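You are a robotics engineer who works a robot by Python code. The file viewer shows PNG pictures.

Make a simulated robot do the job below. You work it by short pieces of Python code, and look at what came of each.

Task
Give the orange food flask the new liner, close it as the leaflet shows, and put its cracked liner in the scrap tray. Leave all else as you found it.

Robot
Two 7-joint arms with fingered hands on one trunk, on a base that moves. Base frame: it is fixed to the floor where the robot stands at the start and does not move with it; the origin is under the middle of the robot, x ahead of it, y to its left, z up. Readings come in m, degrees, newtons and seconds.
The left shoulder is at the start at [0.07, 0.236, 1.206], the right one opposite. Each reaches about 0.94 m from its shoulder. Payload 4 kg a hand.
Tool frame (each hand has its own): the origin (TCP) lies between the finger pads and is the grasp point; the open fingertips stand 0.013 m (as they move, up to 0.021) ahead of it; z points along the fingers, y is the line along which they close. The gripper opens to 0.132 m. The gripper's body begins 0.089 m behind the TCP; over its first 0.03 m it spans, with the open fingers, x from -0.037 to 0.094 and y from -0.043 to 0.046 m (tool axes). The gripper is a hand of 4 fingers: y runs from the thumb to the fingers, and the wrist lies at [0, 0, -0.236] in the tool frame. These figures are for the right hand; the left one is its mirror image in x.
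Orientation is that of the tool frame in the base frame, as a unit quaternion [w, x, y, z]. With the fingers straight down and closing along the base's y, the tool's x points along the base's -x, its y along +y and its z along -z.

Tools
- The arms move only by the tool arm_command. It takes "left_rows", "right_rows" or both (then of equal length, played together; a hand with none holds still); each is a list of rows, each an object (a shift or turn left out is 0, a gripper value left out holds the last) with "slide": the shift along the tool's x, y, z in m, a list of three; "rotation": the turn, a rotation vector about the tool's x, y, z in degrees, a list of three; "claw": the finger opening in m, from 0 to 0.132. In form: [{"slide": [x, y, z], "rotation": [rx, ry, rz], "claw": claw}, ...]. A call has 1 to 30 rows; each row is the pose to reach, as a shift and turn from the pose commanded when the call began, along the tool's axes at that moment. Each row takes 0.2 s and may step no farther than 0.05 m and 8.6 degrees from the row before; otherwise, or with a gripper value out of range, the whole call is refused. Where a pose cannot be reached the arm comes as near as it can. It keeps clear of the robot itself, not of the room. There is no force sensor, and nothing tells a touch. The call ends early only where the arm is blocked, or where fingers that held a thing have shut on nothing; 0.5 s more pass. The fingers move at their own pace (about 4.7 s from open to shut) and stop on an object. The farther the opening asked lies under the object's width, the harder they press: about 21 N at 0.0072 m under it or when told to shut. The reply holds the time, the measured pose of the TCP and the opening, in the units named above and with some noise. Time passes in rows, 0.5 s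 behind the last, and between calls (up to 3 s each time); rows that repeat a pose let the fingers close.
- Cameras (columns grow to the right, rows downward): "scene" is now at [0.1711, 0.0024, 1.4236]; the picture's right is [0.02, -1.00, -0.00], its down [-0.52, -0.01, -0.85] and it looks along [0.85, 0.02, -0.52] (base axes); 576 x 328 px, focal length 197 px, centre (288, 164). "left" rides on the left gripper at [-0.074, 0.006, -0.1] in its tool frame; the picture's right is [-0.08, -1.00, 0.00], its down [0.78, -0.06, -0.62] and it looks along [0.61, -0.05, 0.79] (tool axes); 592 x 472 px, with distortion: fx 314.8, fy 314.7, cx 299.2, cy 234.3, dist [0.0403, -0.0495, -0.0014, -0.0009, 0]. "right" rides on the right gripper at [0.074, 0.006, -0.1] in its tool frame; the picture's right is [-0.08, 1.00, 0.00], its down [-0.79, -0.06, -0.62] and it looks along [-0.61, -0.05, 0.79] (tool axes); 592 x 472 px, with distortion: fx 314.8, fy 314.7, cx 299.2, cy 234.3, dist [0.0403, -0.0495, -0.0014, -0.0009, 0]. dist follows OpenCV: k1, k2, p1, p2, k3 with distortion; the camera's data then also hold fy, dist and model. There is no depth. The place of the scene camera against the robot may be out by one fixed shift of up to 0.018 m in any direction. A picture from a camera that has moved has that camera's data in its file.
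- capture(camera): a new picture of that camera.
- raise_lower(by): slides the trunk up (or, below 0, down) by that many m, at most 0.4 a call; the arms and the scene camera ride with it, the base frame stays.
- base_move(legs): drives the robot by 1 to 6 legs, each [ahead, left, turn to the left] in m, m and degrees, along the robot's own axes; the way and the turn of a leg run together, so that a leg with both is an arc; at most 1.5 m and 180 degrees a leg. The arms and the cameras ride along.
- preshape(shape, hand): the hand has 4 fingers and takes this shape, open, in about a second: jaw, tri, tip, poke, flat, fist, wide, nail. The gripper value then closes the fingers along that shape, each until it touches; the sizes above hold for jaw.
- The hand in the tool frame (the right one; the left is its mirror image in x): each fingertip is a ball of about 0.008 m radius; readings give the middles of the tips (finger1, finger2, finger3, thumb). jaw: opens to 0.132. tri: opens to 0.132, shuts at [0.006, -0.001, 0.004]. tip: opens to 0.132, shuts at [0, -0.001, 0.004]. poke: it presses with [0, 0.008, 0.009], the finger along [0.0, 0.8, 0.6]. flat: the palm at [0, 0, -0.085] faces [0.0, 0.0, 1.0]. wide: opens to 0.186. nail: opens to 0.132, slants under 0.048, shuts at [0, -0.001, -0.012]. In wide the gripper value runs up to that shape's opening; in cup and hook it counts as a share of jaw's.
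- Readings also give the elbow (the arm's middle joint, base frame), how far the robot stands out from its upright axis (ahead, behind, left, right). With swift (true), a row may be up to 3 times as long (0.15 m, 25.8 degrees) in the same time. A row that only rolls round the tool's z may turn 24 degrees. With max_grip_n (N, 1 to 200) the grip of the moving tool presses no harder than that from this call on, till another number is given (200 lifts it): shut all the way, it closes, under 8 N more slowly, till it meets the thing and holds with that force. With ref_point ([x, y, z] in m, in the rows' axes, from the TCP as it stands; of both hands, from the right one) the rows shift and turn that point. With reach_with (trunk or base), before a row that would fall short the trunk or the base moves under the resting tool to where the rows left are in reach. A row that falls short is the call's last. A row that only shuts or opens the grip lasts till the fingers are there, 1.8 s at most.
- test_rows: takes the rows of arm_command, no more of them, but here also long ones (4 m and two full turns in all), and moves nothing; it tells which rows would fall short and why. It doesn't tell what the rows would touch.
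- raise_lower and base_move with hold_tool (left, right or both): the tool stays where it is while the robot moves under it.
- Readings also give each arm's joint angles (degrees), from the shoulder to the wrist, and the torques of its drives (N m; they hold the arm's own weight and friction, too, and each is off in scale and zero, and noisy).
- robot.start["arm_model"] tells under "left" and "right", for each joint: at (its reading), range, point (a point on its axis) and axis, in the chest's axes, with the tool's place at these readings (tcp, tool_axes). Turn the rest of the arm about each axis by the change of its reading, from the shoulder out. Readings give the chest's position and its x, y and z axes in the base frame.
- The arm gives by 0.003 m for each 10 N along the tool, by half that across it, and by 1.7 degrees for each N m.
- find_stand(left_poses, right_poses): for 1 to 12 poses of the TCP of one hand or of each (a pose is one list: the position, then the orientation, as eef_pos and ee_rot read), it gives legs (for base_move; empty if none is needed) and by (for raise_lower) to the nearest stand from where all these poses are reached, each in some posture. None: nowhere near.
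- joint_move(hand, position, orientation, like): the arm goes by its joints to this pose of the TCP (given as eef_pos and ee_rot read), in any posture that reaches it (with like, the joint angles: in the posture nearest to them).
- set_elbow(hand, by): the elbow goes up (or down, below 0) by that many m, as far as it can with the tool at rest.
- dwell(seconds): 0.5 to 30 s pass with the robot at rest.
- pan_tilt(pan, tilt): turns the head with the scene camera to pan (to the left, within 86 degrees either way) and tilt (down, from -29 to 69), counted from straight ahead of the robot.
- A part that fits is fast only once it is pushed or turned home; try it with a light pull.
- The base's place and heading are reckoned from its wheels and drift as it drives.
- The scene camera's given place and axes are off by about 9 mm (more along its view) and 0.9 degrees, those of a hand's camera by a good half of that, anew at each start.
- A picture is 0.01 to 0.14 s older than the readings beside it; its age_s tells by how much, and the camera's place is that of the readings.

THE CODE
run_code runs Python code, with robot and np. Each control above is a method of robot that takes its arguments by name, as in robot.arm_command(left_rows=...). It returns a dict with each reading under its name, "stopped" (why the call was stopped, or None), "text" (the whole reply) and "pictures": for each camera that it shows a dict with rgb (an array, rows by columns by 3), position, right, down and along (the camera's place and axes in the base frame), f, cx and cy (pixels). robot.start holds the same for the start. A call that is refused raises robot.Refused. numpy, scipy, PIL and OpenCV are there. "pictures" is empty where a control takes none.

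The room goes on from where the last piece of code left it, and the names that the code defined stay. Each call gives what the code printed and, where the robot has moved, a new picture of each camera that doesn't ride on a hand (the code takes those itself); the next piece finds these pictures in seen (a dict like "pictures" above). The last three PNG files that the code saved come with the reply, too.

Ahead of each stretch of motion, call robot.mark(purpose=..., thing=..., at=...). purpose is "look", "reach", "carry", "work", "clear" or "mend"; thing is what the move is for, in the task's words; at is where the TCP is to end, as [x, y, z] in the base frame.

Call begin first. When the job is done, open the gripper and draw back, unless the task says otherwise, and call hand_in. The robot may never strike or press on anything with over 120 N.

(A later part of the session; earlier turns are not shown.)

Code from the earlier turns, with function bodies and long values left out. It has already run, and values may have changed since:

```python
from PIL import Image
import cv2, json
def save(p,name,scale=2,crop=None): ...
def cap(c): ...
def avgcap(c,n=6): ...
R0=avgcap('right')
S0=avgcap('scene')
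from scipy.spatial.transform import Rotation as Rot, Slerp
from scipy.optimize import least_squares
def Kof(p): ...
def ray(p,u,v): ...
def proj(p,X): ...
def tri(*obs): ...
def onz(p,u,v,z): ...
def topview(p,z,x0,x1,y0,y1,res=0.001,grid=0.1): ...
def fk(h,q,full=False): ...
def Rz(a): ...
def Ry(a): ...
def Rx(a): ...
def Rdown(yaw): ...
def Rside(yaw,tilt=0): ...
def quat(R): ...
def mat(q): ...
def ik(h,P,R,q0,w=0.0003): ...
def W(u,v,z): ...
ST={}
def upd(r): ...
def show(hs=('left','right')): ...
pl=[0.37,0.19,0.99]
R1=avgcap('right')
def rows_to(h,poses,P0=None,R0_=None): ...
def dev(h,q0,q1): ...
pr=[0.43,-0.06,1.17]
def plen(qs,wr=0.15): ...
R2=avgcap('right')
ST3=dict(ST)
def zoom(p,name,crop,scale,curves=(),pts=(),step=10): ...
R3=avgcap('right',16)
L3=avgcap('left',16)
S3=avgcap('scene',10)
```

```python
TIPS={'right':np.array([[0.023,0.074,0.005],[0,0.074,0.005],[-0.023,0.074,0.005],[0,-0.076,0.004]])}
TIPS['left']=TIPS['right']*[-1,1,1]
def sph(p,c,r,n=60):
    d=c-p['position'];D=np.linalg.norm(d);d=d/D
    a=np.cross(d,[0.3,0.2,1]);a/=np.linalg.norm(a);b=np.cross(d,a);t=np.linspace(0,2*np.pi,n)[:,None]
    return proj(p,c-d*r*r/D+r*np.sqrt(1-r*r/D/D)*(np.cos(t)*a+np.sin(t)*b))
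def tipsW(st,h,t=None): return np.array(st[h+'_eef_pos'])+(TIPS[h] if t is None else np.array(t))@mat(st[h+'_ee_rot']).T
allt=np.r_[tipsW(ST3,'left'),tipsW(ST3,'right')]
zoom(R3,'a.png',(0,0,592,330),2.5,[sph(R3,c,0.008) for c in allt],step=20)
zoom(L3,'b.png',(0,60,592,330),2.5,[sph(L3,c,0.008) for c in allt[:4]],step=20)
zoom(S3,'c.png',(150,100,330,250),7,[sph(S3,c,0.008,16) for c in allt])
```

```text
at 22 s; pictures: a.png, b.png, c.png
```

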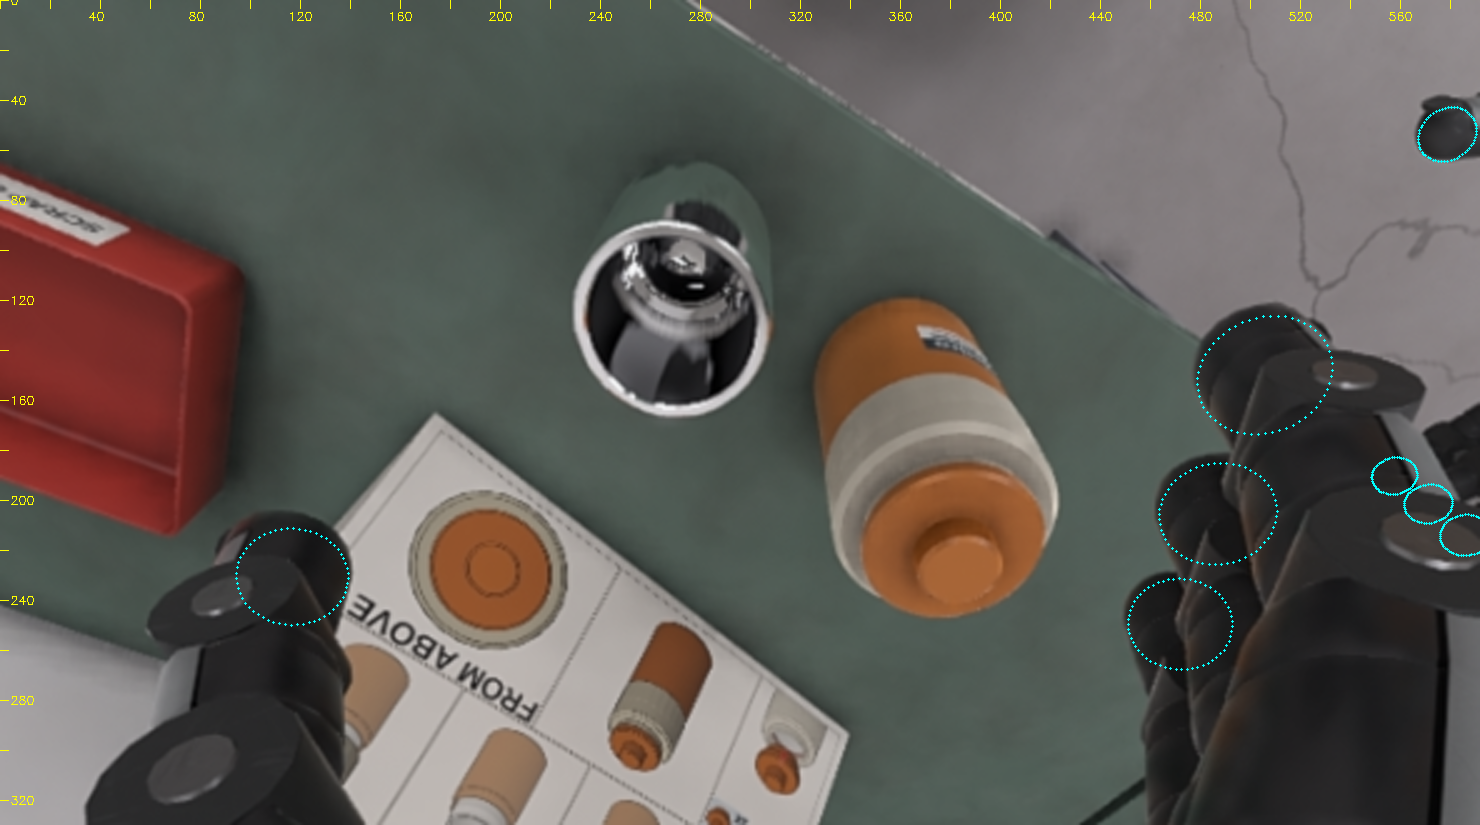

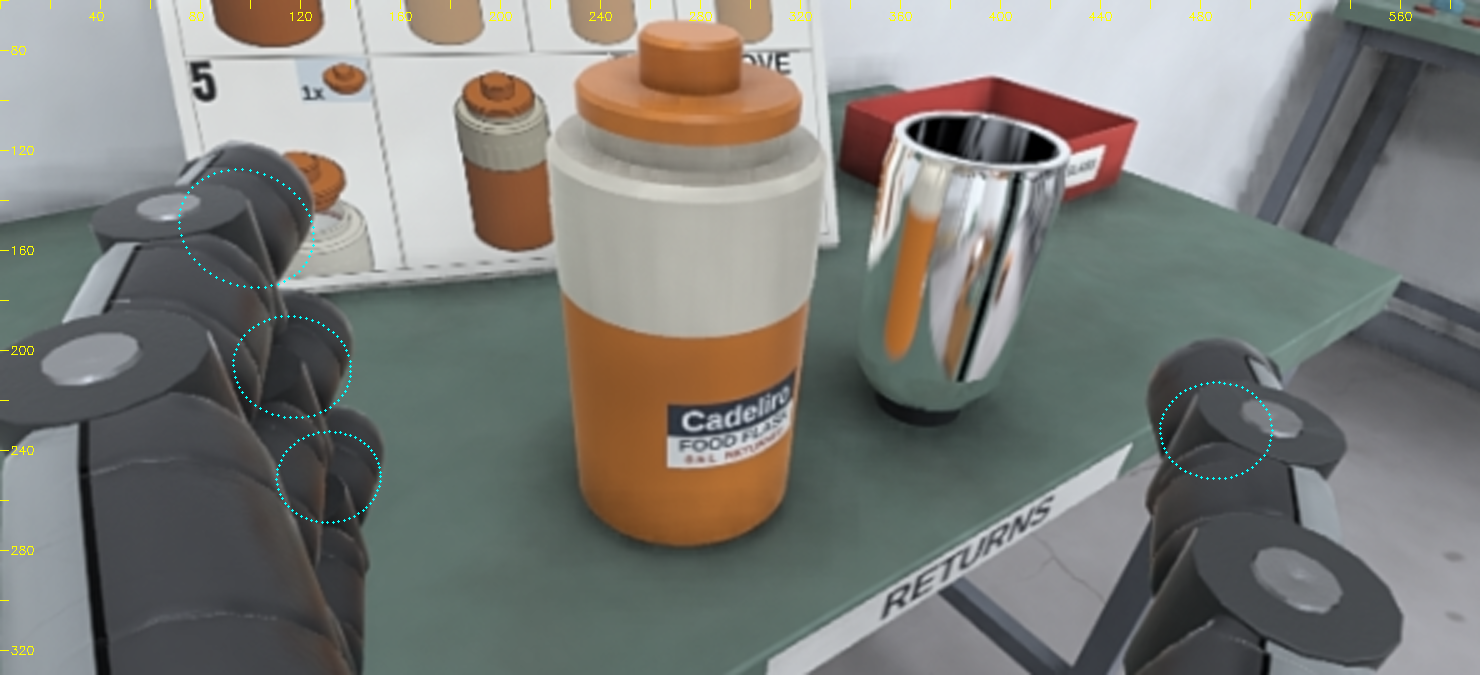

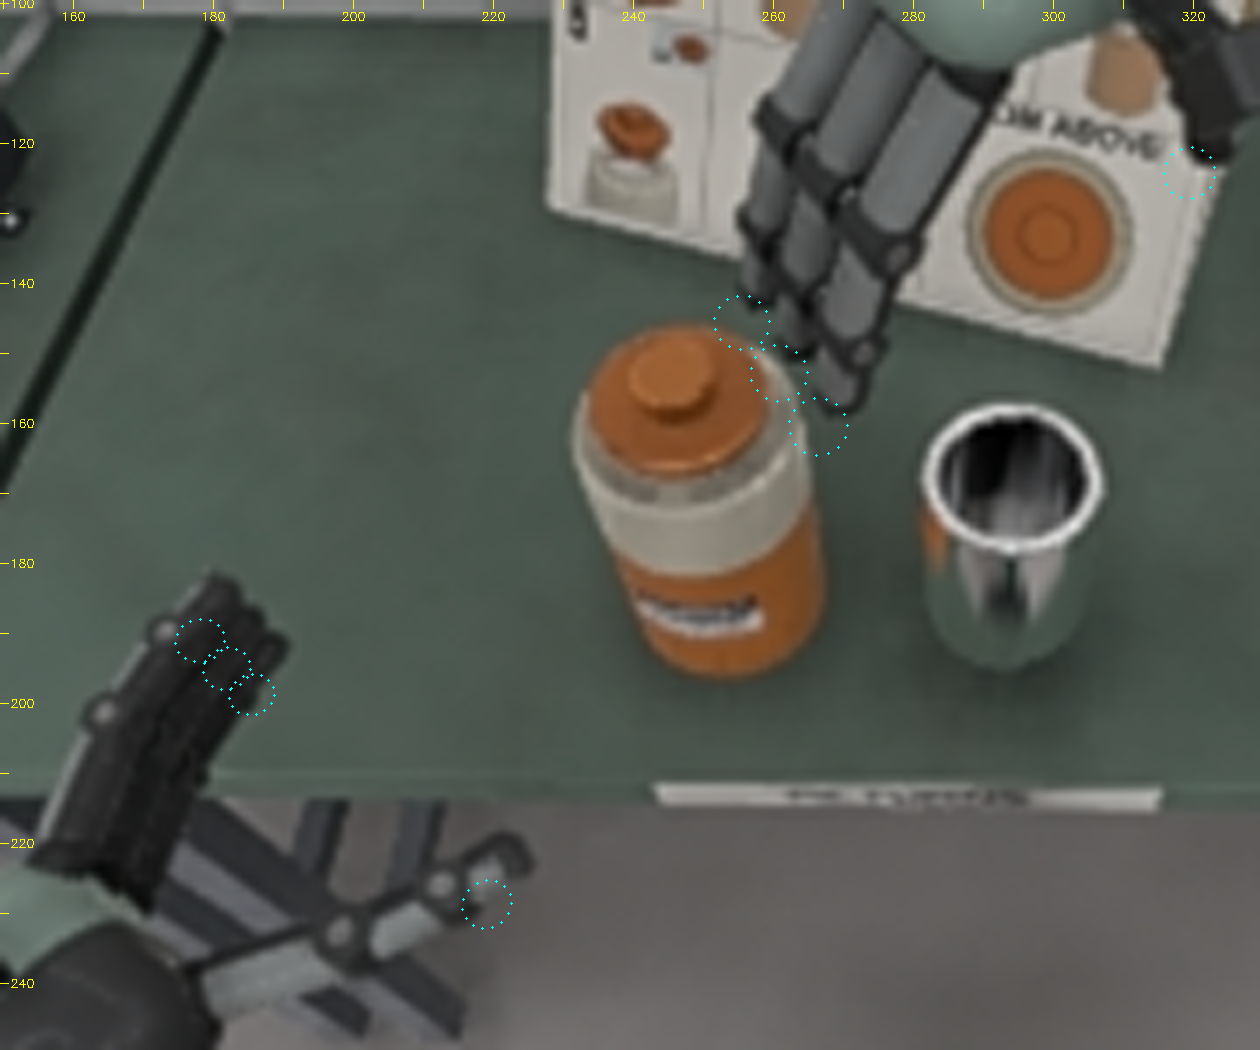

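```python
def sc(d,s,o=(0,0),flip=False):
    out={}
    for k,(x,y) in d.items():
        u,v=(x+.5)/s-.5+o[0],(y+.5)/s-.5+o[1]
        out[k]=(591-u,471-v) if flip else (u,v)
    return out
VIEWS={'R0':(R0,'right',0),'R1':(R1,'right',0),'R2':(R2,'right',0),'R3':(R3,'right',1),'L3':(L3,'left',1),'S3':(S3,'scene',1),'S0':(S0,'scene',0)}
OBS={
'R0':sc(dict(A=(601,554),D=(501,861),B=(854,685),E=(644,637),H=(221,191),G=(715,345),I=(789,562)),2),
'R1':sc(dict(A=(599,500),D=(513,763),B=(833,628),C=(799,862),E=(639,576),H=(270,163),G=(704,302),F=(927,375),I=(765,488)),2),
'R2':sc(dict(B=(513,715),D=(10,806),E=(299,611),G=(451,341),F=(665,501),I=(431,578),J=(561,723)),2),
'R3':sc(dict(A=(836,613),B=(505,356),C=(611,51),D=(1116,254),E=(790,488),I=(646,687),J=(416,488)),2,flip=True),
'L3':sc(dict(A=(671,316),F=(613,650),G=(906,475),H=(1121,342),I=(783,230),J=(552,148)),2),
'S3':sc(dict(A=(1163,369),B=(547,208),E=(1048,235),F=(654,785),G=(1163,789),I=(1012,477),J=(670,369)),7,(150,100)),
'S0':sc(dict(A=(860,492),D=(924,338),C=(741,284),H=(1139,724),E=(833,440),I=(786,472),J=(702,417),G=(811,603),F=(657,547)),2.5)}
CAL={c:np.zeros(6) for c in ['left','right','scene']};DR=np.zeros(3)
def fix(p,cal,dr=None):
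    M=np.stack([p['right'],p['down'],p['along']],1);u,_,vt=np.linalg.svd(M);M=u@vt
    pos=p['position']+M@cal[:3];M=M@Rot.from_rotvec(cal[3:]).as_matrix()
    if dr is not None:
        Q=Rz(np.degrees(dr[2]));pos=Q@pos+[dr[0],dr[1],0];M=Q@M
    q=dict(p);q.update(position=pos,right=M[:,0],down=M[:,1],along=M[:,2]);return q
names=sorted({k for o in OBS.values() for k in o})
# finger tip image offsets (seen minus nominal)
TOBS=[('R3',allt[4:7],np.array([[-0.5,-3],[-0.7,-2.5],[-0.7,-2]]),1.5),('R3',allt[3:4],np.array([[0,0]]),1.5),
      ('L3',allt[:3],np.array([[0.5,-9.5],[1,-9],[1,-9]]),1.5),('S3',allt[[0,3,4,5,6,7]],np.array([[2.8,-6],[3,-6.6],[2.8,-6],[2.8,-6],[3,-5.7],[2.7,-5.3]]),0.8)]
def unpack(x): return {'left':x[:6],'right':x[6:12],'scene':x[12:18]},x[18:21],dict(zip(names,x[21:].reshape(-1,3)))
def resid(x,pr=False):
    cal,dr,P=unpack(x);out=[]
    for vn,(p,c,ep) in VIEWS.items():
        q=fix(p,cal[c],None if ep else dr);ks=list(OBS[vn])
        e=proj(q,np.array([P[k] for k in ks]))-np.array([OBS[vn][k] for k in ks]);out.append(e.ravel()/0.5)
        if pr: print(vn,{k:tuple(float(z) for z in v.round(1)) for k,v in zip(ks,e)})
    for vn,X,off,s in TOBS:
        p,c,ep=VIEWS[vn];e=proj(fix(p,cal[c]),X)-proj(p,X)-off;out.append(e.ravel()/s)
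        if pr: print(vn,e.round(1).tolist())
    for c,(a,b) in dict(left=(.003,.006),right=(.003,.006),scene=(.012,.012)).items(): out+= [cal[c][:3]/a,cal[c][3:]/b]
    out.append(dr/[.006,.006,.01])
    return np.concatenate(out)
x0=np.r_[np.zeros(21),np.concatenate([tri(*[(VIEWS[v][0],*OBS[v][k]) for v in OBS if k in OBS[v]])[0] for k in names])]
s=least_squares(resid,x0,x_scale=0.01,loss='soft_l1');resid(s.x,True);CAL,DR,PT=unpack(s.x);XBA=s.x
print(CAL,DR);print(PT)
```

```text
R0 {'A': (-0.4, -0.3), 'D': (0.4, -0.7), 'B': (-0.0, -0.3), 'E': (-0.1, -0.2), 'H': (0.2, 0.2), 'G': (0.9, 0.0), 'I': (0.2, 0.3)}
R1 {'A': (0.1, 0.1), 'D': (-0.7, -0.6), 'B': (0.2, 1.0), 'C': (-0.0, 0.0), 'E': (-0.1, 0.2), 'H': (-0.2, -0.7), 'G': (-0.6, 0.1), 'F': (0.1, -0.2), 'I': (-0.1, 0.4)}
R2 {'B': (0.3, -0.2), 'D': (0.1, 0.2), 'E': (-1.4, 0.6), 'G': (0.1, -0.7), 'F': (-0.1, 0.2), 'I': (0.0, -0.3), 'J': (0.2, 0.4)}
R3 {'A': (0.1, -0.4), 'B': (-0.1, 0.0), 'C': (0.0, 0.0), 'D': (-0.2, 0.4), 'E': (0.8, -0.2), 'I': (0.2, 0.9), 'J': (-0.1, 0.3)}
L3 {'A': (-0.2, -0.2), 'F': (0.0, 0.1), 'G': (-0.2, -0.5), 'H': (-0.1, -0.0), 'I': (1.9, 0.6), 'J': (0.2, 0.3)}
S3 {'A': (-0.2, -0.1), 'B': (0.5, -0.1), 'E': (0.1, 0.3), 'F': (-0.0, -0.1), 'G': (-0.3, 0.4), 'I': (0.5, 0.1), 'J': (0.4, 0.5)}
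S0 {'A': (-0.3, -0.7), 'D': (-0.1, -0.3), 'C': (0.1, 0.2), 'H': (0.1, -0.2), 'E': (-0.2, 0.6), 'I': (0.2, 0.1), 'J': (-0.3, -0.9), 'G': (0.0, 0.1), 'F': (0.4, 0.0)}
R3 [[-0.5, -0.1], [-0.2, -0.7], [-0.2, -1.2]]
R3 [[0.2, -2.2]]
L3 [[-0.8, -0.5], [-0.5, -0.4], [0.2, 0.1]]
S3 [[-0.6, -0.4], [-0.9, 0.1], [-0.0, 0.1], [-0.0, 0.1], [-0.3, -0.2], [0.1, 0.0]]
{'left': array([ 0.001 ,  0.0042, -0.0007, -0.0046, -0.0058,  0.0129]), 'right': array([ 0.0001,  0.0007, -0.0008, -0.0049, -0.001 , -0.0006]), 'scene': array([-0.0056,  0.0037, -0.0011, -0.0197,  0.0009, -0.0093])} [ 0.0028  0.0064 -0.003 ]
{'A': array([ 0.8692, -0.234 ,  0.8049]), 'B': array([1.1425, 0.084 , 0.8067]), 'C': array([ 1.2758, -0.012 ,  1.0589]), 'D': array([ 0.984 , -0.3314,  1.064 ]), 'E': array([ 0.9524, -0.1919,  0.8558]), 'F': array([0.7309, 0.1243, 0.7947]), 'G': array([ 0.629 , -0.1135,  0.7976]), 'H': array([ 0.4747, -0.4823,  0.7972]), 'I': array([ 0.7417, -0.0755,  0.9501]), 'J': array([0.8172, 0.055 , 1.0002])}
at 22 s; pictures: none, as the robot has not moved
```

```python
def C(p,c): return fix(p,CAL[c])
l3,r3,s3=C(L3,'left'),C(R3,'right'),C(S3,'scene')
def side(p,u,v,ax):
    o,d=ray(p,u,v);t=(ax[:2]-o[:2])@d[:2]/(d[:2]@d[:2]);X=o+t*d;return np.linalg.norm(X[:2]-ax[:2]),X[2]
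def front(p,u,v,ax,r):
    o,d=ray(p,u,v);a=d[:2]@d[:2];w=o[:2]-ax[:2];b=w@d[:2];t=(-b-np.sqrt(b*b-a*(w@w-r*r)))/a;return (o+t*d)[2]
Z=lambda x,y:((x+.5)/5-.5+200,(y+.5)/5-.5+50)
J=PT['J']
for nm,a,b in [('knob',(277,150),(484,150)),('disc',(152,235),(604,260)),('neck',(168,310),(581,330)),('shoulder',(96,400),(648,420)),('shoulder lo',(116,590),(629,600)),('body',(128,690),(611,700)),('body lo',(156,980),(576,980))]:
    print(nm,np.array(side(l3,*Z(*a),J)),np.array(side(l3,*Z(*b),J)))
for nm,a,b in [('rim',(790,315),(1142,360)),('body',(757,440),(1110,490)),('body',(737,570),(1068,610)),('lo',(712,720),(1030,740)),('foot',(750,850),(920,875))]:
    print(nm,np.array(side(l3,*Z(*a),PT['I'])),np.array(side(l3,*Z(*b),PT['I'])))
for nm,a,r in [('knob top',(380,145),.0165),('knob base',(380,241),.0165),('disc top',(380,300),.037),('disc bot',(380,342),.037),('neck base',(380,392),.035),('sh top',(375,422),.045),('sh edge',(375,455),.048),('sh bot',(372,726),.048),('bottom',(365,1142),.046)]:
    print(nm,front(l3,*Z(*a),J,r))
print('foot',front(l3,*Z(845,903),PT['I'],.021),front(l3,*Z(845,872),PT['I'],.021))
```

```text
knob [0.0177 0.9952] [0.0176 0.997 ]
disc [0.0396 0.9816] [0.0398 0.9813]
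neck [0.0378 0.969 ] [0.0369 0.9688]
shoulder [0.0517 0.9538] [0.051  0.9544]
shoulder lo [0.0516 0.9163] [0.0516 0.9178]
body [0.0512 0.8939] [0.0504 0.8945]
body lo [0.0512 0.8157] [0.0502 0.8169]
rim [0.0406 0.9484] [0.0387 0.9501]
body [0.0433 0.9184] [0.0406 0.9204]
body [0.0428 0.884 ] [0.0398 0.8892]
lo [0.0427 0.8391] [0.0406 0.8521]
foot [0.0255 0.7973] [0.0231 0.8014]
knob top 1.0002234808435944
knob base 0.9855833606643373
disc top 0.9822751153780189
disc bot 0.9757333402193894
neck base 0.9669349437158637
sh top 0.9656482376974478
sh edge 0.9613752360599117
sh bot 0.9105628292521344
bottom 0.7998413293604111
foot 0.7996663614379237 0.8101006869770069
at 22 s; pictures: none, as the robot has not moved
```

```python
from scipy.ndimage import map_coordinates
def circ(c,r,ang):
    a=np.radians(ang);return np.array(c)+r*np.stack([np.cos(a),np.sin(a),0*a],1)
def near(p,c): d=p['position']-np.array(c);return np.degrees(np.arctan2(d[1],d[0]))
def edges(p,c,r,a0,a1,n=30,w=2.5,minc=6,chan=None,sign=0):
    ang=near(p,c)+np.linspace(a0,a1,n)
    uv=proj(p,circ(c,r,ang));t=proj(p,circ(c,r,ang+.5))-uv;t/=np.linalg.norm(t,axis=1)[:,None];nn=np.stack([-t[:,1],t[:,0]],1)
    out_=proj(p,circ(c,r*1.02,ang))-uv;nn*=np.sign((nn*out_).sum(1))[:,None]
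    s=np.arange(-w-.5,w+.51,.1);im=p['rgb'].astype(float);res=[]
    if chan is not None: im=(im@np.array(chan,float))[...,None]
    for q,m,a in zip(uv,nn,ang):
        if not(3<q[0]<im.shape[1]-4 and 3<q[1]<im.shape[0]-4): continue
        P=q+s[:,None]*m;v=np.stack([map_coordinates(im[...,k],[P[:,1],P[:,0]],order=1,mode='nearest') for k in range(im.shape[2])],1)
        g=v[10:]-v[:-10];g=np.linalg.norm(g,axis=1) if not sign else sign*g[:,0];i=g.argmax()
        if g[i]>minc and 0<i<len(g)-1:
            lo,hi=max(0,i-8),min(len(g),i+9);ww=np.clip(g[lo:hi]-0.6*g[i],0,None)
            res.append(np.r_[q+(ww@s[5:-5][lo:hi]/ww.sum())*m,a])
    return np.array(res).reshape(-1,3)
def cres(p,c,r,E):
    ang=E[:,2].copy()
    for it in range(2):
        uv=proj(p,circ(c,r,ang));t=proj(p,circ(c,r,ang+.2))-uv;L=np.linalg.norm(t,axis=1);t/=L[:,None]
        d=E[:,:2]-uv;ang=ang+np.clip((d*t).sum(1)/L*.2,-15,15)
    return d[:,0]*t[:,1]-d[:,1]*t[:,0]
I=PT['I']
CI={'discbot':('F',0.977,.0395),'disctop':('F',0.984,.0395),'shbot':('F',0.9135,.0515),'bot':('F',0.804,.049),'rim':('N',0.950,.0393)}
USE=[('L3','discbot',-70,70),('L3','shbot',-65,65),('L3','bot',-60,60),('L3','rim',100,260),('L3','disctop',95,135),('L3','disctop',225,265),
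     ('R3','discbot',-70,70),('R3','disctop',110,250),('R3','shbot',-60,60),('R3','bot',-60,60),('R3','rim',0,350),
     ('S3','rim',0,350),('S3','shbot',-60,60),('S3','bot',-60,60),('S3','discbot',-60,60),
     ('R2','rim',100,260),('R2','shbot',-60,60),('R2','bot',-60,60),('R2','discbot',-60,60)]
AX={'F':J[:2].copy(),'N':I[:2].copy()}
for rep in range(2):
    ED=[]
    for vn,cn,a0,a1 in USE:
        p,c,ep=VIEWS[vn];q=fix(p,CAL[c],None if ep else DR);ax,z,r=CI[cn]
        ED.append(edges(q,np.r_[AX[ax],z],r,a0,a1,n=20,w=2,**(dict(chan=[.33]*3,sign=-1) if cn=='rim' else {})))
    cn_=list(CI);nb=len(XBA)
    def res2(x,pr=False):
        cal,dr,P=unpack(x[:nb]);y=x[nb:];ax={'F':y[:2],'N':y[2:4]};out=[resid(x[:nb])]
        for (vn,cn,a0,a1),E in zip(USE,ED):
            if len(E)<3: continue
            p,c,ep=VIEWS[vn];q=fix(p,cal[c],None if ep else dr);k=cn_.index(cn)
            e=cres(q,np.r_[ax[CI[cn][0]],y[4+2*k]],y[5+2*k],E);out.append(e/0.6)
            if pr: print(vn,cn,len(E),e.mean().round(2),e.std().round(2))
        return np.concatenate(out)
    s=least_squares(res2,np.r_[XBA,AX['F'],AX['N'],np.ravel([CI[k][1:] for k in cn_])],x_scale=0.01,loss='soft_l1')
    XBA=s.x[:nb];CAL,DR,PT=unpack(XBA);y=s.x[nb:];AX={'F':y[:2],'N':y[2:4]}
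    CI={k:(CI[k][0],y[4+2*i],y[5+2*i]) for i,k in enumerate(cn_)}
res2(s.x,True);print(CAL,DR);print(AX);print({k:np.array(v[1:]) for k,v in CI.items()});print(PT)
l3,r3,s3=C(L3,'left'),C(R3,'right'),C(S3,'scene')
A360=np.arange(0,360,5.)
cur=lambda p:[proj(p,circ(np.r_[AX[a],z],r,A360)) for a,z,r in CI.values()]
zoom(l3,'a.png',(200,50,440,290),4,cur(l3));zoom(r3,'b.png',(210,50,440,260),4,cur(r3))
```

```text
L3 discbot 20 0.01 0.15
L3 shbot 20 -0.05 0.33
L3 bot 20 -0.03 0.16
L3 rim 20 -0.06 0.21
L3 disctop 16 -0.18 0.65
L3 disctop 16 0.13 0.39
R3 discbot 20 -0.01 0.26
R3 disctop 20 -0.22 0.35
R3 shbot 20 0.04 0.12
R3 bot 20 -0.05 0.13
R3 rim 20 0.04 0.43
S3 rim 20 -0.22 0.24
S3 shbot 20 -0.11 0.14
S3 bot 20 0.03 0.12
S3 discbot 20 0.32 0.65
R2 rim 20 0.11 0.16
R2 shbot 20 0.02 0.11
R2 bot 20 0.12 0.14
R2 discbot 20 -0.03 0.16
{'left': array([ 0.0014,  0.004 , -0.0014, -0.006 , -0.0068,  0.0126]), 'right': array([ 0.0008,  0.0006, -0.0003, -0.0043, -0.0031, -0.0005]), 'scene': array([-0.0062,  0.0036, -0.0007, -0.0206,  0.0024, -0.01  ])} [ 0.0026  0.0055 -0.0014]
{'F': array([0.8173, 0.055 ]), 'N': array([ 0.7429, -0.0756])}
{'discbot': array([0.9767, 0.0394]), 'disctop': array([0.986 , 0.0383]), 'shbot': array([0.9129, 0.0517]), 'bot': array([0.8053, 0.0512]), 'rim': array([0.9506, 0.0397])}
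{'A': array([ 0.8693, -0.2345,  0.804 ]), 'B': array([1.1426, 0.0835, 0.8055]), 'C': array([ 1.2728, -0.0126,  1.0589]), 'D': array([ 0.9828, -0.3309,  1.0642]), 'E': array([ 0.9521, -0.1922,  0.8552]), 'F': array([0.7308, 0.1239, 0.7935]), 'G': array([ 0.6288, -0.1139,  0.7971]), 'H': array([ 0.4748, -0.483 ,  0.7966]), 'I': array([ 0.7416, -0.0756,  0.9495]), 'J': array([0.817 , 0.0548, 1.0001])}
at 22 s; pictures: a.png, b.png
```

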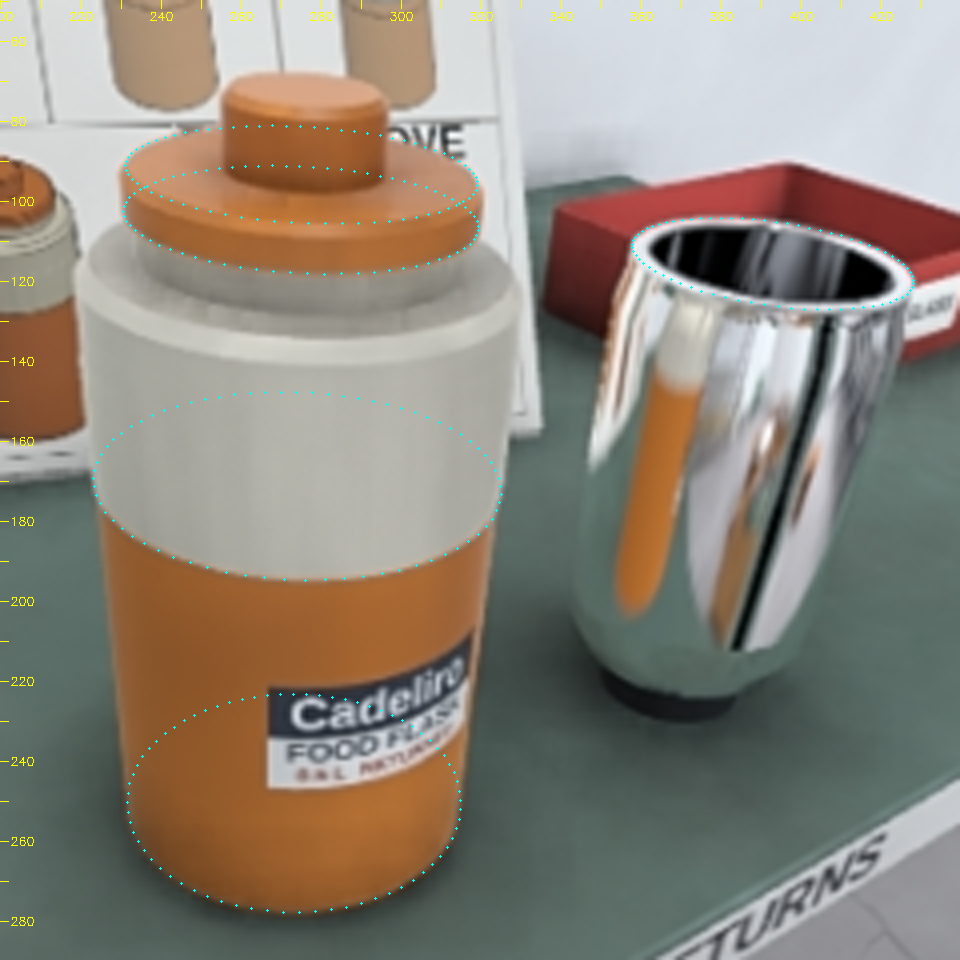

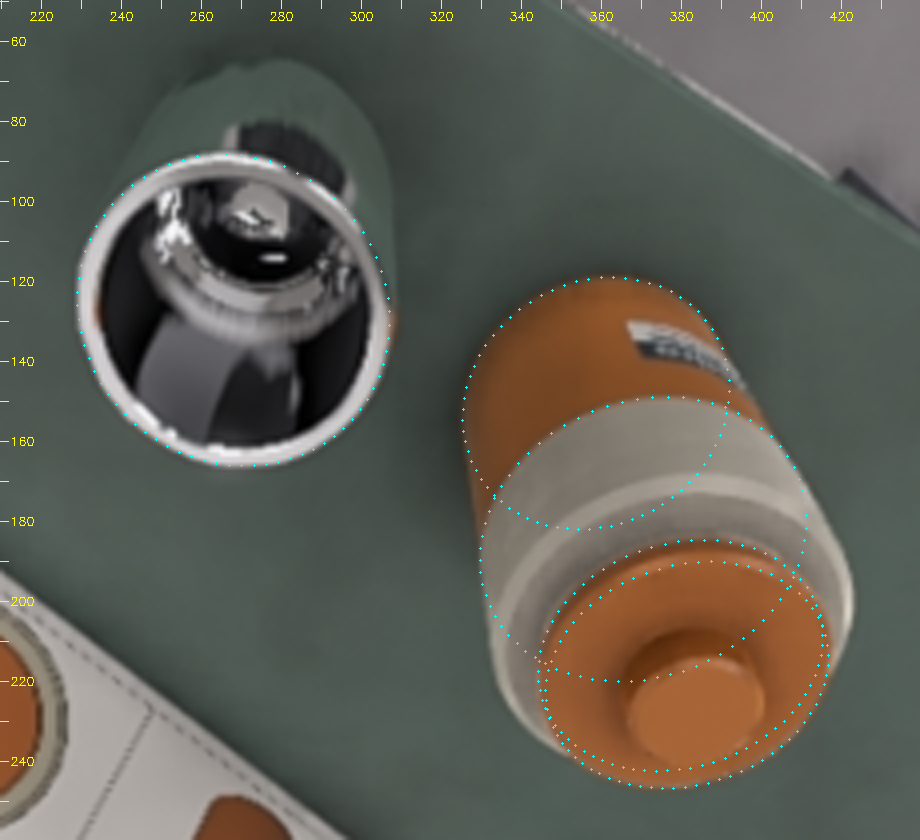

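```python
print(np.array([cap('right')['position'] for i in range(4)]))
def base_T():
    x,y,a=ST['robot x, y, heading'];return np.array([x,y,0]),Rz(a)
b,Q=base_T();Q0=Rz(0.1);b0=np.array([0.0002,0.0013,0])
print(b+Q@Q0.T@(np.array(pl)-b0),ST['left_eef_pos'],b+Q@Q0.T@(np.array(pr)-b0),ST['right_eef_pos'])
CMD={h:(np.array(ST[h+'_eef_pos']),mat(ST[h+'_ee_rot'])) for h in ['left','right']}
def path(h,way,R1=None,n=None,v=0.03,rot=7.5,blend=0.03,start=None,ease=True):
    """smooth polyline through way (corners rounded), eased at the ends"""
    P0,R0_=CMD[h] if start is None else start
    R1=R0_ if R1 is None else R1
    W_=[np.array(P0,float)]+[np.array(w,float) for w in way];pts=[W_[0]]
    for a,b_,c in zip(W_[:-2],W_[1:-1],W_[2:]):
        la,lc=np.linalg.norm(a-b_),np.linalg.norm(c-b_)
        p,q=b_+(a-b_)*min(blend/la,.5),b_+(c-b_)*min(blend/lc,.5)
        pts+=[(1-t)**2*p+2*t*(1-t)*b_+t*t*q for t in np.linspace(0,1,12)]
    pts=np.array(pts+[W_[-1]]);s=np.r_[0,np.cumsum(np.linalg.norm(np.diff(pts,axis=0),axis=1)+1e-9)]
    rv=Rot.from_matrix(R1@R0_.T).as_rotvec();k=1.3 if ease else 1
    if n is None: n=max(1,int(np.ceil(k*max(s[-1]/v,np.degrees(np.linalg.norm(rv))/rot))))
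    t=np.arange(1,n+1)/n
    if ease: t=0.5*t+0.5*(0.5-0.5*np.cos(np.pi*t))
    return [(np.array([np.interp(x*s[-1],s,pts[:,i]) for i in range(3)]),Rot.from_rotvec(rv*x).as_matrix()@R0_) for x in t]
def mkrows(h,poses,claw=None):
    rows=rows_to(h,poses,*CMD[h])
    if claw is not None:
        cl=claw if isinstance(claw,(list,tuple)) else [claw]
        for r_,c in zip(rows,cl):
            if c is not None: r_['claw']=float(c)
    return rows
LOG=[]
def go(left=None,right=None,lc=None,rc=None,test=False,**kw):
    n=max(len(left or []),len(right or []));a={};ps={}
    for h,p,c in [('left',left,lc),('right',right,rc)]:
        if p: p=list(p)+[p[-1]]*(n-len(p));a[h+'_rows']=mkrows(h,p,c);ps[h]=p
    if test: print(robot.test_rows(**a)['text']);return
    r=upd(robot.arm_command(**a,**kw))
    for h in ps: CMD[h]=ps[h][-1]
    LOG.append((dict(CMD),dict(ST)))
    for h in ps: rep(h)
    return r
def rep(h):
    P,R=CMD[h];Pm=np.array(ST[h+'_eef_pos']);Rm=mat(ST[h+'_ee_rot'])
    print(h,'t',ST['clock'],Pm,'err mm',((Pm-P)*1000).round(1),'deg',Rot.from_matrix(Rm@R.T).as_rotvec(degrees=True).round(1),'open',ST[h+'_opening'],'q',np.round(ST[h+'_joint angles']).astype(int))
def hold(h,n=1): return [CMD[h]]*n
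F=np.r_[AX['F'],0];N=np.r_[AX['N'],0];ZT=0.802
up=lambda z:np.array([0,0,z])
dL=Rside(-60)[:,2];GL=F+up(0.857)-0.001*dL+0.001*Rside(-60)[:,1]
pL=path('left',[GL-0.11*dL+up(0.01),GL],Rside(-60),blend=0.06,v=0.025)
pR=path('right',[F+up(1.10)-[0.015,0.01,0],F+up(1.055)],Rdown(-15),n=len(pL),blend=0.05)
print(len(pL));go(pL,pR,test=True)
```

```text
[[ 0.6234 -0.0541  1.2704]
 [ 0.6234 -0.0541  1.2704]
 [ 0.6234 -0.0541  1.2704]
 [ 0.6234 -0.0541  1.2704]]
[0.7025 0.2067 0.99  ] [0.7013, 0.2098, 0.9898] [ 0.6967 -0.0504  1.17  ] [0.6969, -0.0469, 1.1694]
14
every row is in reach
left fingertips at the last pose, as now bent (base frame): [[0.885, 0.089, 0.88], [0.885, 0.089, 0.857], [0.885, 0.089, 0.834], [0.755, 0.015, 0.857]]
right fingertips at the last pose, as now bent (base frame): [[0.814, 0.132, 1.05], [0.837, 0.126, 1.05], [0.859, 0.12, 1.05], [0.798, -0.018, 1.051]]
at 22 s; pictures: scene
```

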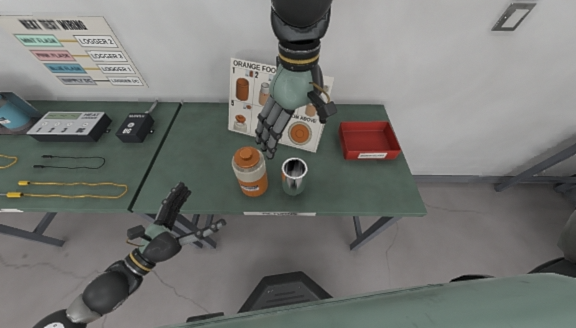

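```python
L=lambda x:[round(float(v),4) for v in x]
robot.mark(purpose='reach',thing='orange food flask',at=L(GL))
go(pL,pR,rc=0.07)
def snap(n=4):
    global l,r_,s_,Lr,Rr,Sr
    Lr,Rr,Sr=avgcap('left',n),avgcap('right',n),avgcap('scene',n)
    l,r_,s_=C(Lr,'left'),C(Rr,'right'),C(Sr,'scene');SN.append(dict(L=Lr,R=Rr,S=Sr,st=dict(ST),cmd=dict(CMD)));print('snap',len(SN)-1)
SN=[];snap()
CI['knob']=('F',1.000,0.0165)
zoom(l,'a.png',(0,0,592,472),2,cur(l),step=20);zoom(r_,'b.png',(0,0,592,472),2,cur(r_),step=20)
```

```text
left t 26.1 [0.8195 0.0567 0.8566] err mm [ 1.8  0.3 -0.4] deg [-0.2 -0.2  0. ] open 0.1318 q [-12   9   0  92 -44  14  89]
right t 26.1 [0.8186 0.0544 1.0564] err mm [ 1.3 -0.6  1.4] deg [-0.2  0.1  0.3] open 0.0698 q [ 118   -4 -117   83  -65   31   88]
snap 0
at 26 s; pictures: scene, a.png, b.png
```

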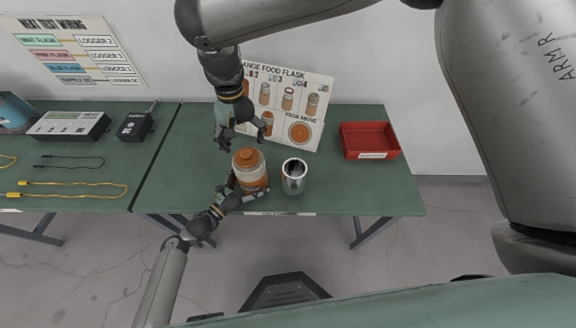

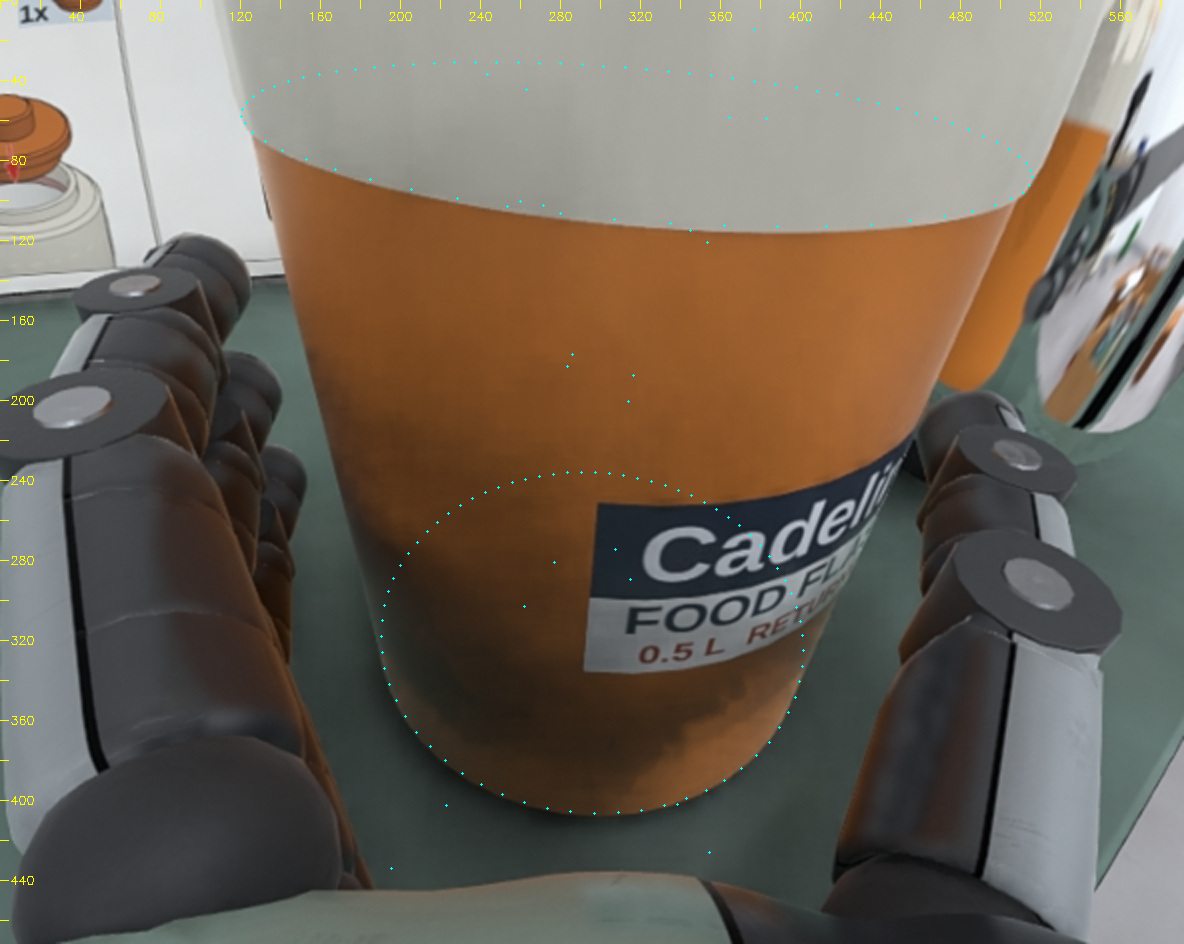

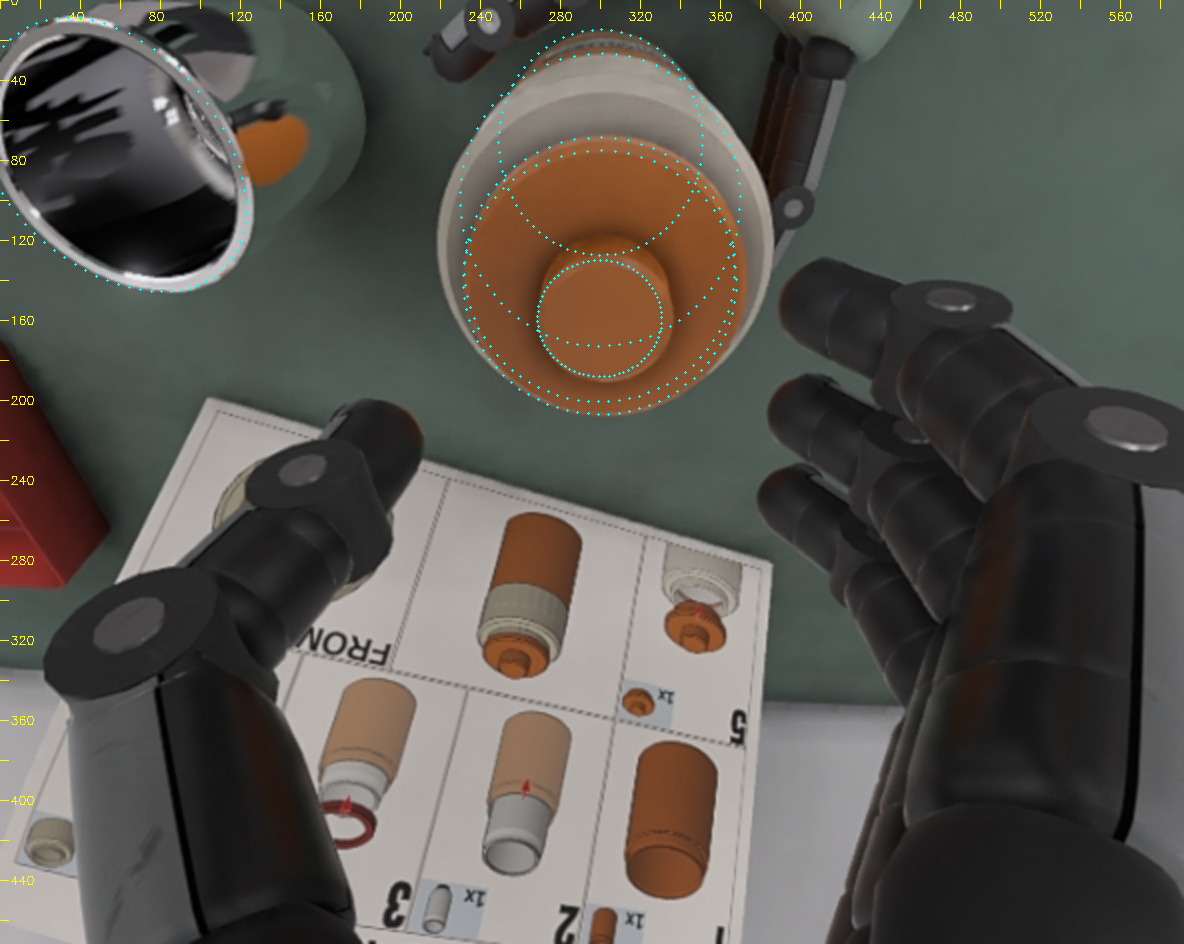

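```python
def sync(h,k=0.7):
    P,R=CMD[h];Pm=np.array(ST[h+'_eef_pos']);Rm=mat(ST[h+'_ee_rot'])
    CMD[h]=(P+k*(Pm-P),Rot.from_rotvec(0.5*k*Rot.from_matrix(Rm@R.T).as_rotvec()).as_matrix()@R)
sync('left');sync('right',0.5)
robot.mark(purpose='reach',thing='orange food flask',at=L(GL))
go(left=[(GL,Rside(-60))]*2,lc=[0.0,0.0])
print(ST['text'])
snap()
def fitc(p,c,r,arcs,free='xy',**kw):
    c=np.array(c,float);x=np.r_[c,r];idx=['xyzr'.index(k) for k in free];w=kw.pop('w',4)
    for w_ in (w,2):
        E=np.concatenate([edges(p,x[:3],x[3],a,b,w=w_,**kw) for a,b in arcs])
        def f(y):
            z=x.copy();z[idx]=y;return cres(p,z[:3],z[3],E)
        s=least_squares(f,x[idx],x_scale=.01,loss='soft_l1',f_scale=.5);x[idx]=s.x
    return x,round(float(np.median(np.abs(s.fun))),2),len(E)
print(fitc(r_,F+up(.983),.0394,[(0,350)]),fitc(r_,F+up(.983),.0394,[(0,350)],'xyz'))
zoom(l,'a.png',(0,0,592,472),2,cur(l)[2:4],step=20);zoom(r_,'b.png',(180,0,440,240),4,cur(r_),step=20)
```

```text
left t 27.0 [0.817  0.0577 0.8571] err mm [-0.7  1.3  0.1] deg [-0.1 -0.1  0.1] open 0.1158 q [-12   9   0  92 -44  14  89]
clock: 27.0
left_eef_pos: [0.817, 0.0577, 0.8571]
left_ee_rot: [0.614, 0.353, 0.612, -0.353]
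left_opening: 0.1158
left_shape: jaw
left_fingertips: [[-0.0228, 0.0621, 0.0055], [-0.0006, 0.0639, 0.0059], [0.0232, 0.0627, 0.0054], [0.0002, -0.0668, 0.0045]]
left_joint angles: [-12.2, 9.2, -0.2, 92.5, -44.1, 13.6, 89.4]
left_joint torques: [6.97, 1.81, 0.59, 8.48, -0.24, 1.35, -0.21]
left_elbow: [0.3976, 0.3929, 0.9567]
right_eef_pos: [0.8187, 0.0553, 1.0558]
right_ee_rot: [-0.001, 0.128, 0.992, -0.002]
right_opening: 0.0698
right_shape: jaw
right_fingertips: [[0.0227, 0.0425, 0.0051], [0.0001, 0.0438, 0.0051], [-0.023, 0.0419, 0.005], [0.0, -0.0456, 0.0042]]
right_joint angles: [118.3, -4.5, -116.6, 83.1, -64.6, 31.4, 88.2]
right_joint torques: [14.77, 3.67, 6.29, -3.54, 0.1, 0.03, -0.11]
right_elbow: [0.6165, -0.1504, 1.449]
left joints allow a turn about the tool's z of: [300.0, -90.0]
trunk travel left (down, up): [-0.775, 0.165]
robot x, y, heading: [0.2968, 0.1187, -14.7]
stands out: [0.581, 0.288, 0.353, 0.297]
chest position: [0.2995, 0.1204, 1.2955]
chest axes: [[0.9678, -0.2516, -0.0028], [0.2516, 0.9678, -0.001], [0.003, 0.0002, 1.0]]
head pan, tilt: [-8.0, 54.0]
snap 1
(array([0.8166, 0.0559, 0.983 , 0.0394]), 1.01, 25) (array([0.8156, 0.056 , 0.9862, 0.0394]), 0.43, 25)
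at 28 s; pictures: scene, a.png, b.png
```

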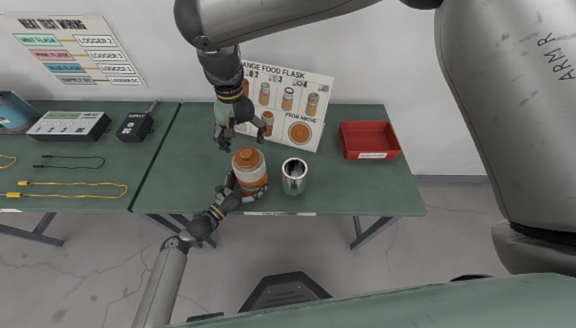

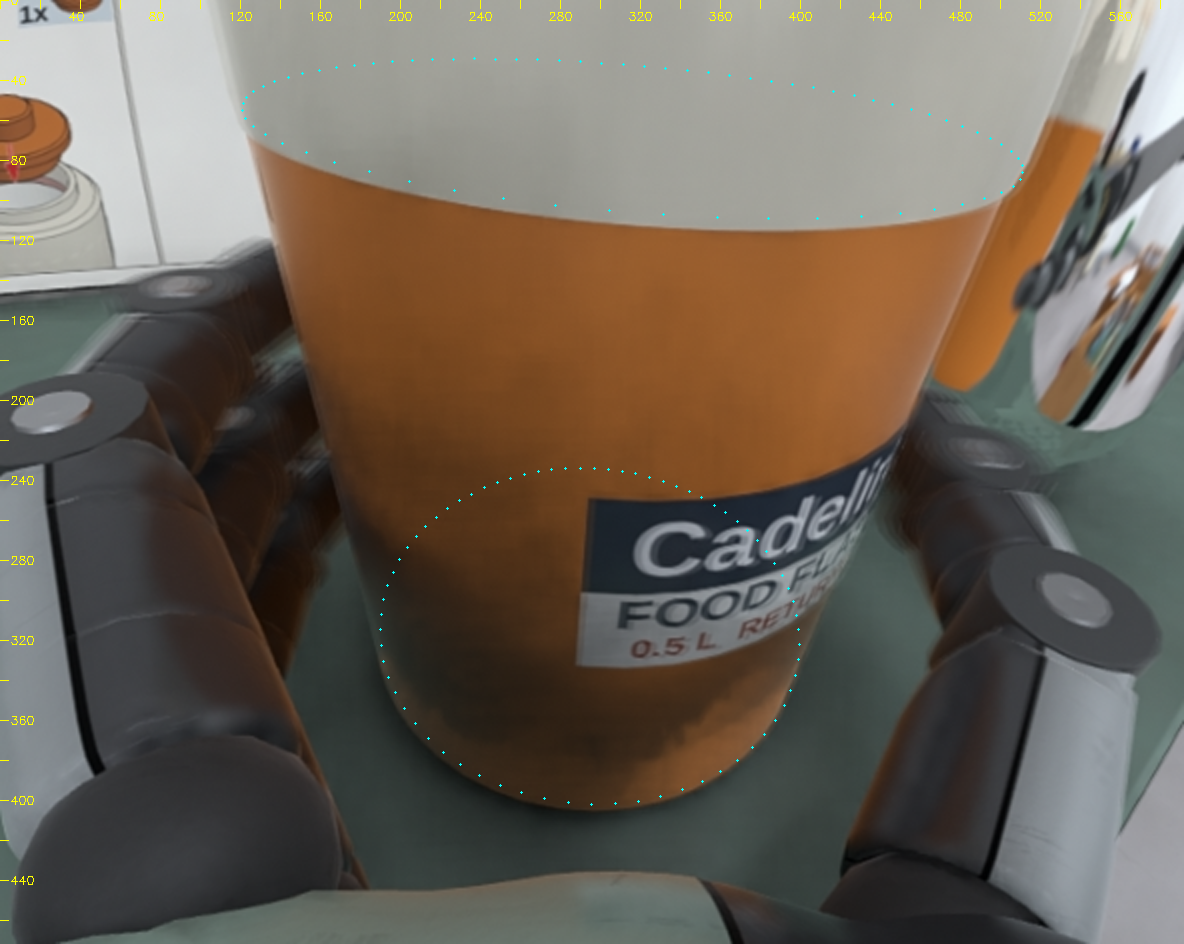

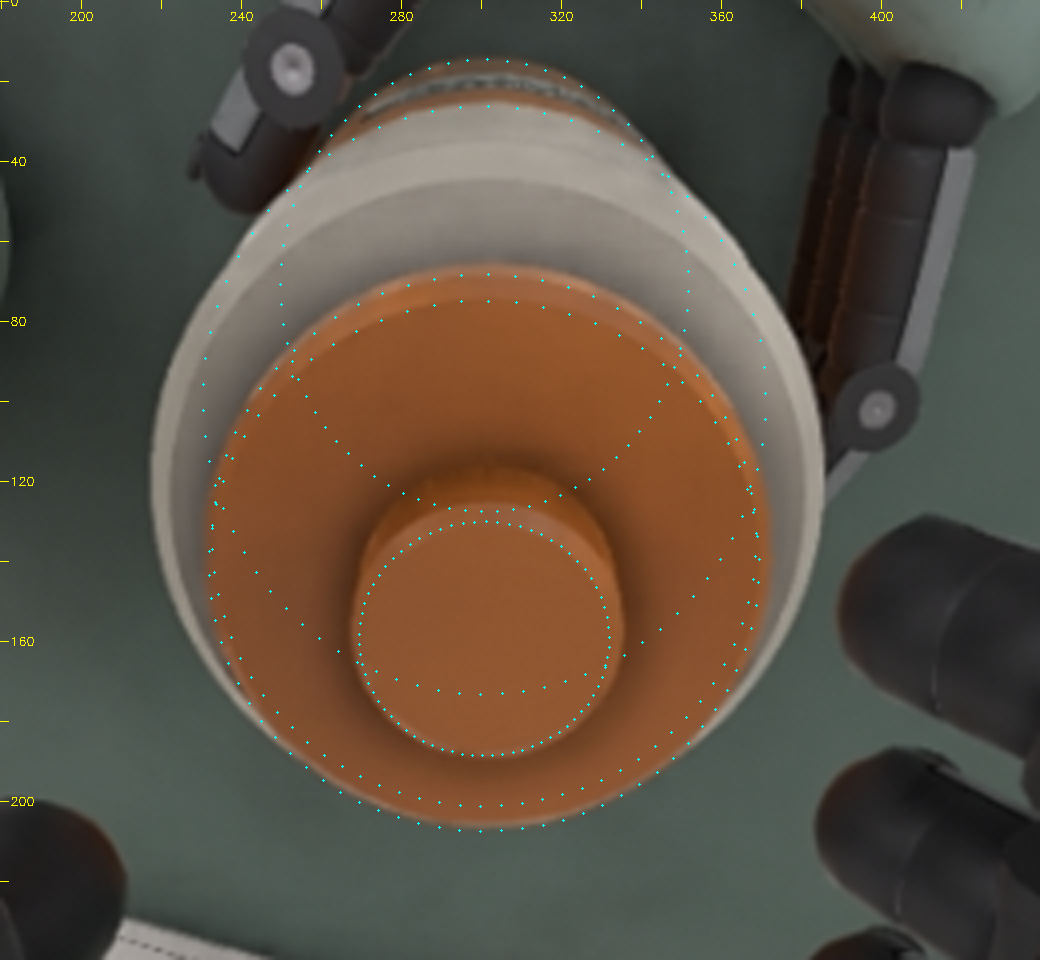

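```python
F=np.array([0.8163,0.0558,0]);YR=-15;RD=Rdown(YR)
GS=F+up(1.001)+0.001*RD[:,1]
robot.mark(purpose='reach',thing='stopper of the orange food flask',at=L(GS))
p=path('right',[GS],RD,v=0.018)
go(right=p+[p[-1]],rc=[0.052]+[None]*(len(p)-1)+[0.0])
print(ST['right_fingertips'],ST['left_fingertips'],ST['left_opening']);rep('left')
snap()
def both(cl=(),cr=()):
    zoom(l,'a.png',(0,0,592,472),1.5,cl,step=20);zoom(r_,'b.png',(0,0,592,472),2,cr,step=20);zoom(s_,'c.png',(190,90,430,230),5)
both()
```

```text
right t 31.8 [0.815  0.0555 1.0005] err mm [-1.6 -1.3 -0.5] deg [ 0.4  0.2 -0.3] open 0.019 q [ 113   -5 -119   84  -61   26   90]
[[0.0224, 0.0083, 0.0048], [-0.0001, 0.0254, 0.0052], [-0.0227, 0.006, 0.0041], [-0.0004, -0.0228, 0.003]] [[-0.0232, 0.0543, 0.005], [0.0004, 0.0546, 0.0053], [0.0224, 0.0542, 0.0044], [0.0003, -0.0576, 0.0036]] 0.0922
left t 31.8 [0.8171 0.0578 0.8572] err mm [-0.6  1.4  0.2] deg [-0.3 -0.1  0.1] open 0.0922 q [-12   9   0  92 -44  14  90]
snap 2
at 32 s; pictures: scene, a.png, b.png, c.png
```

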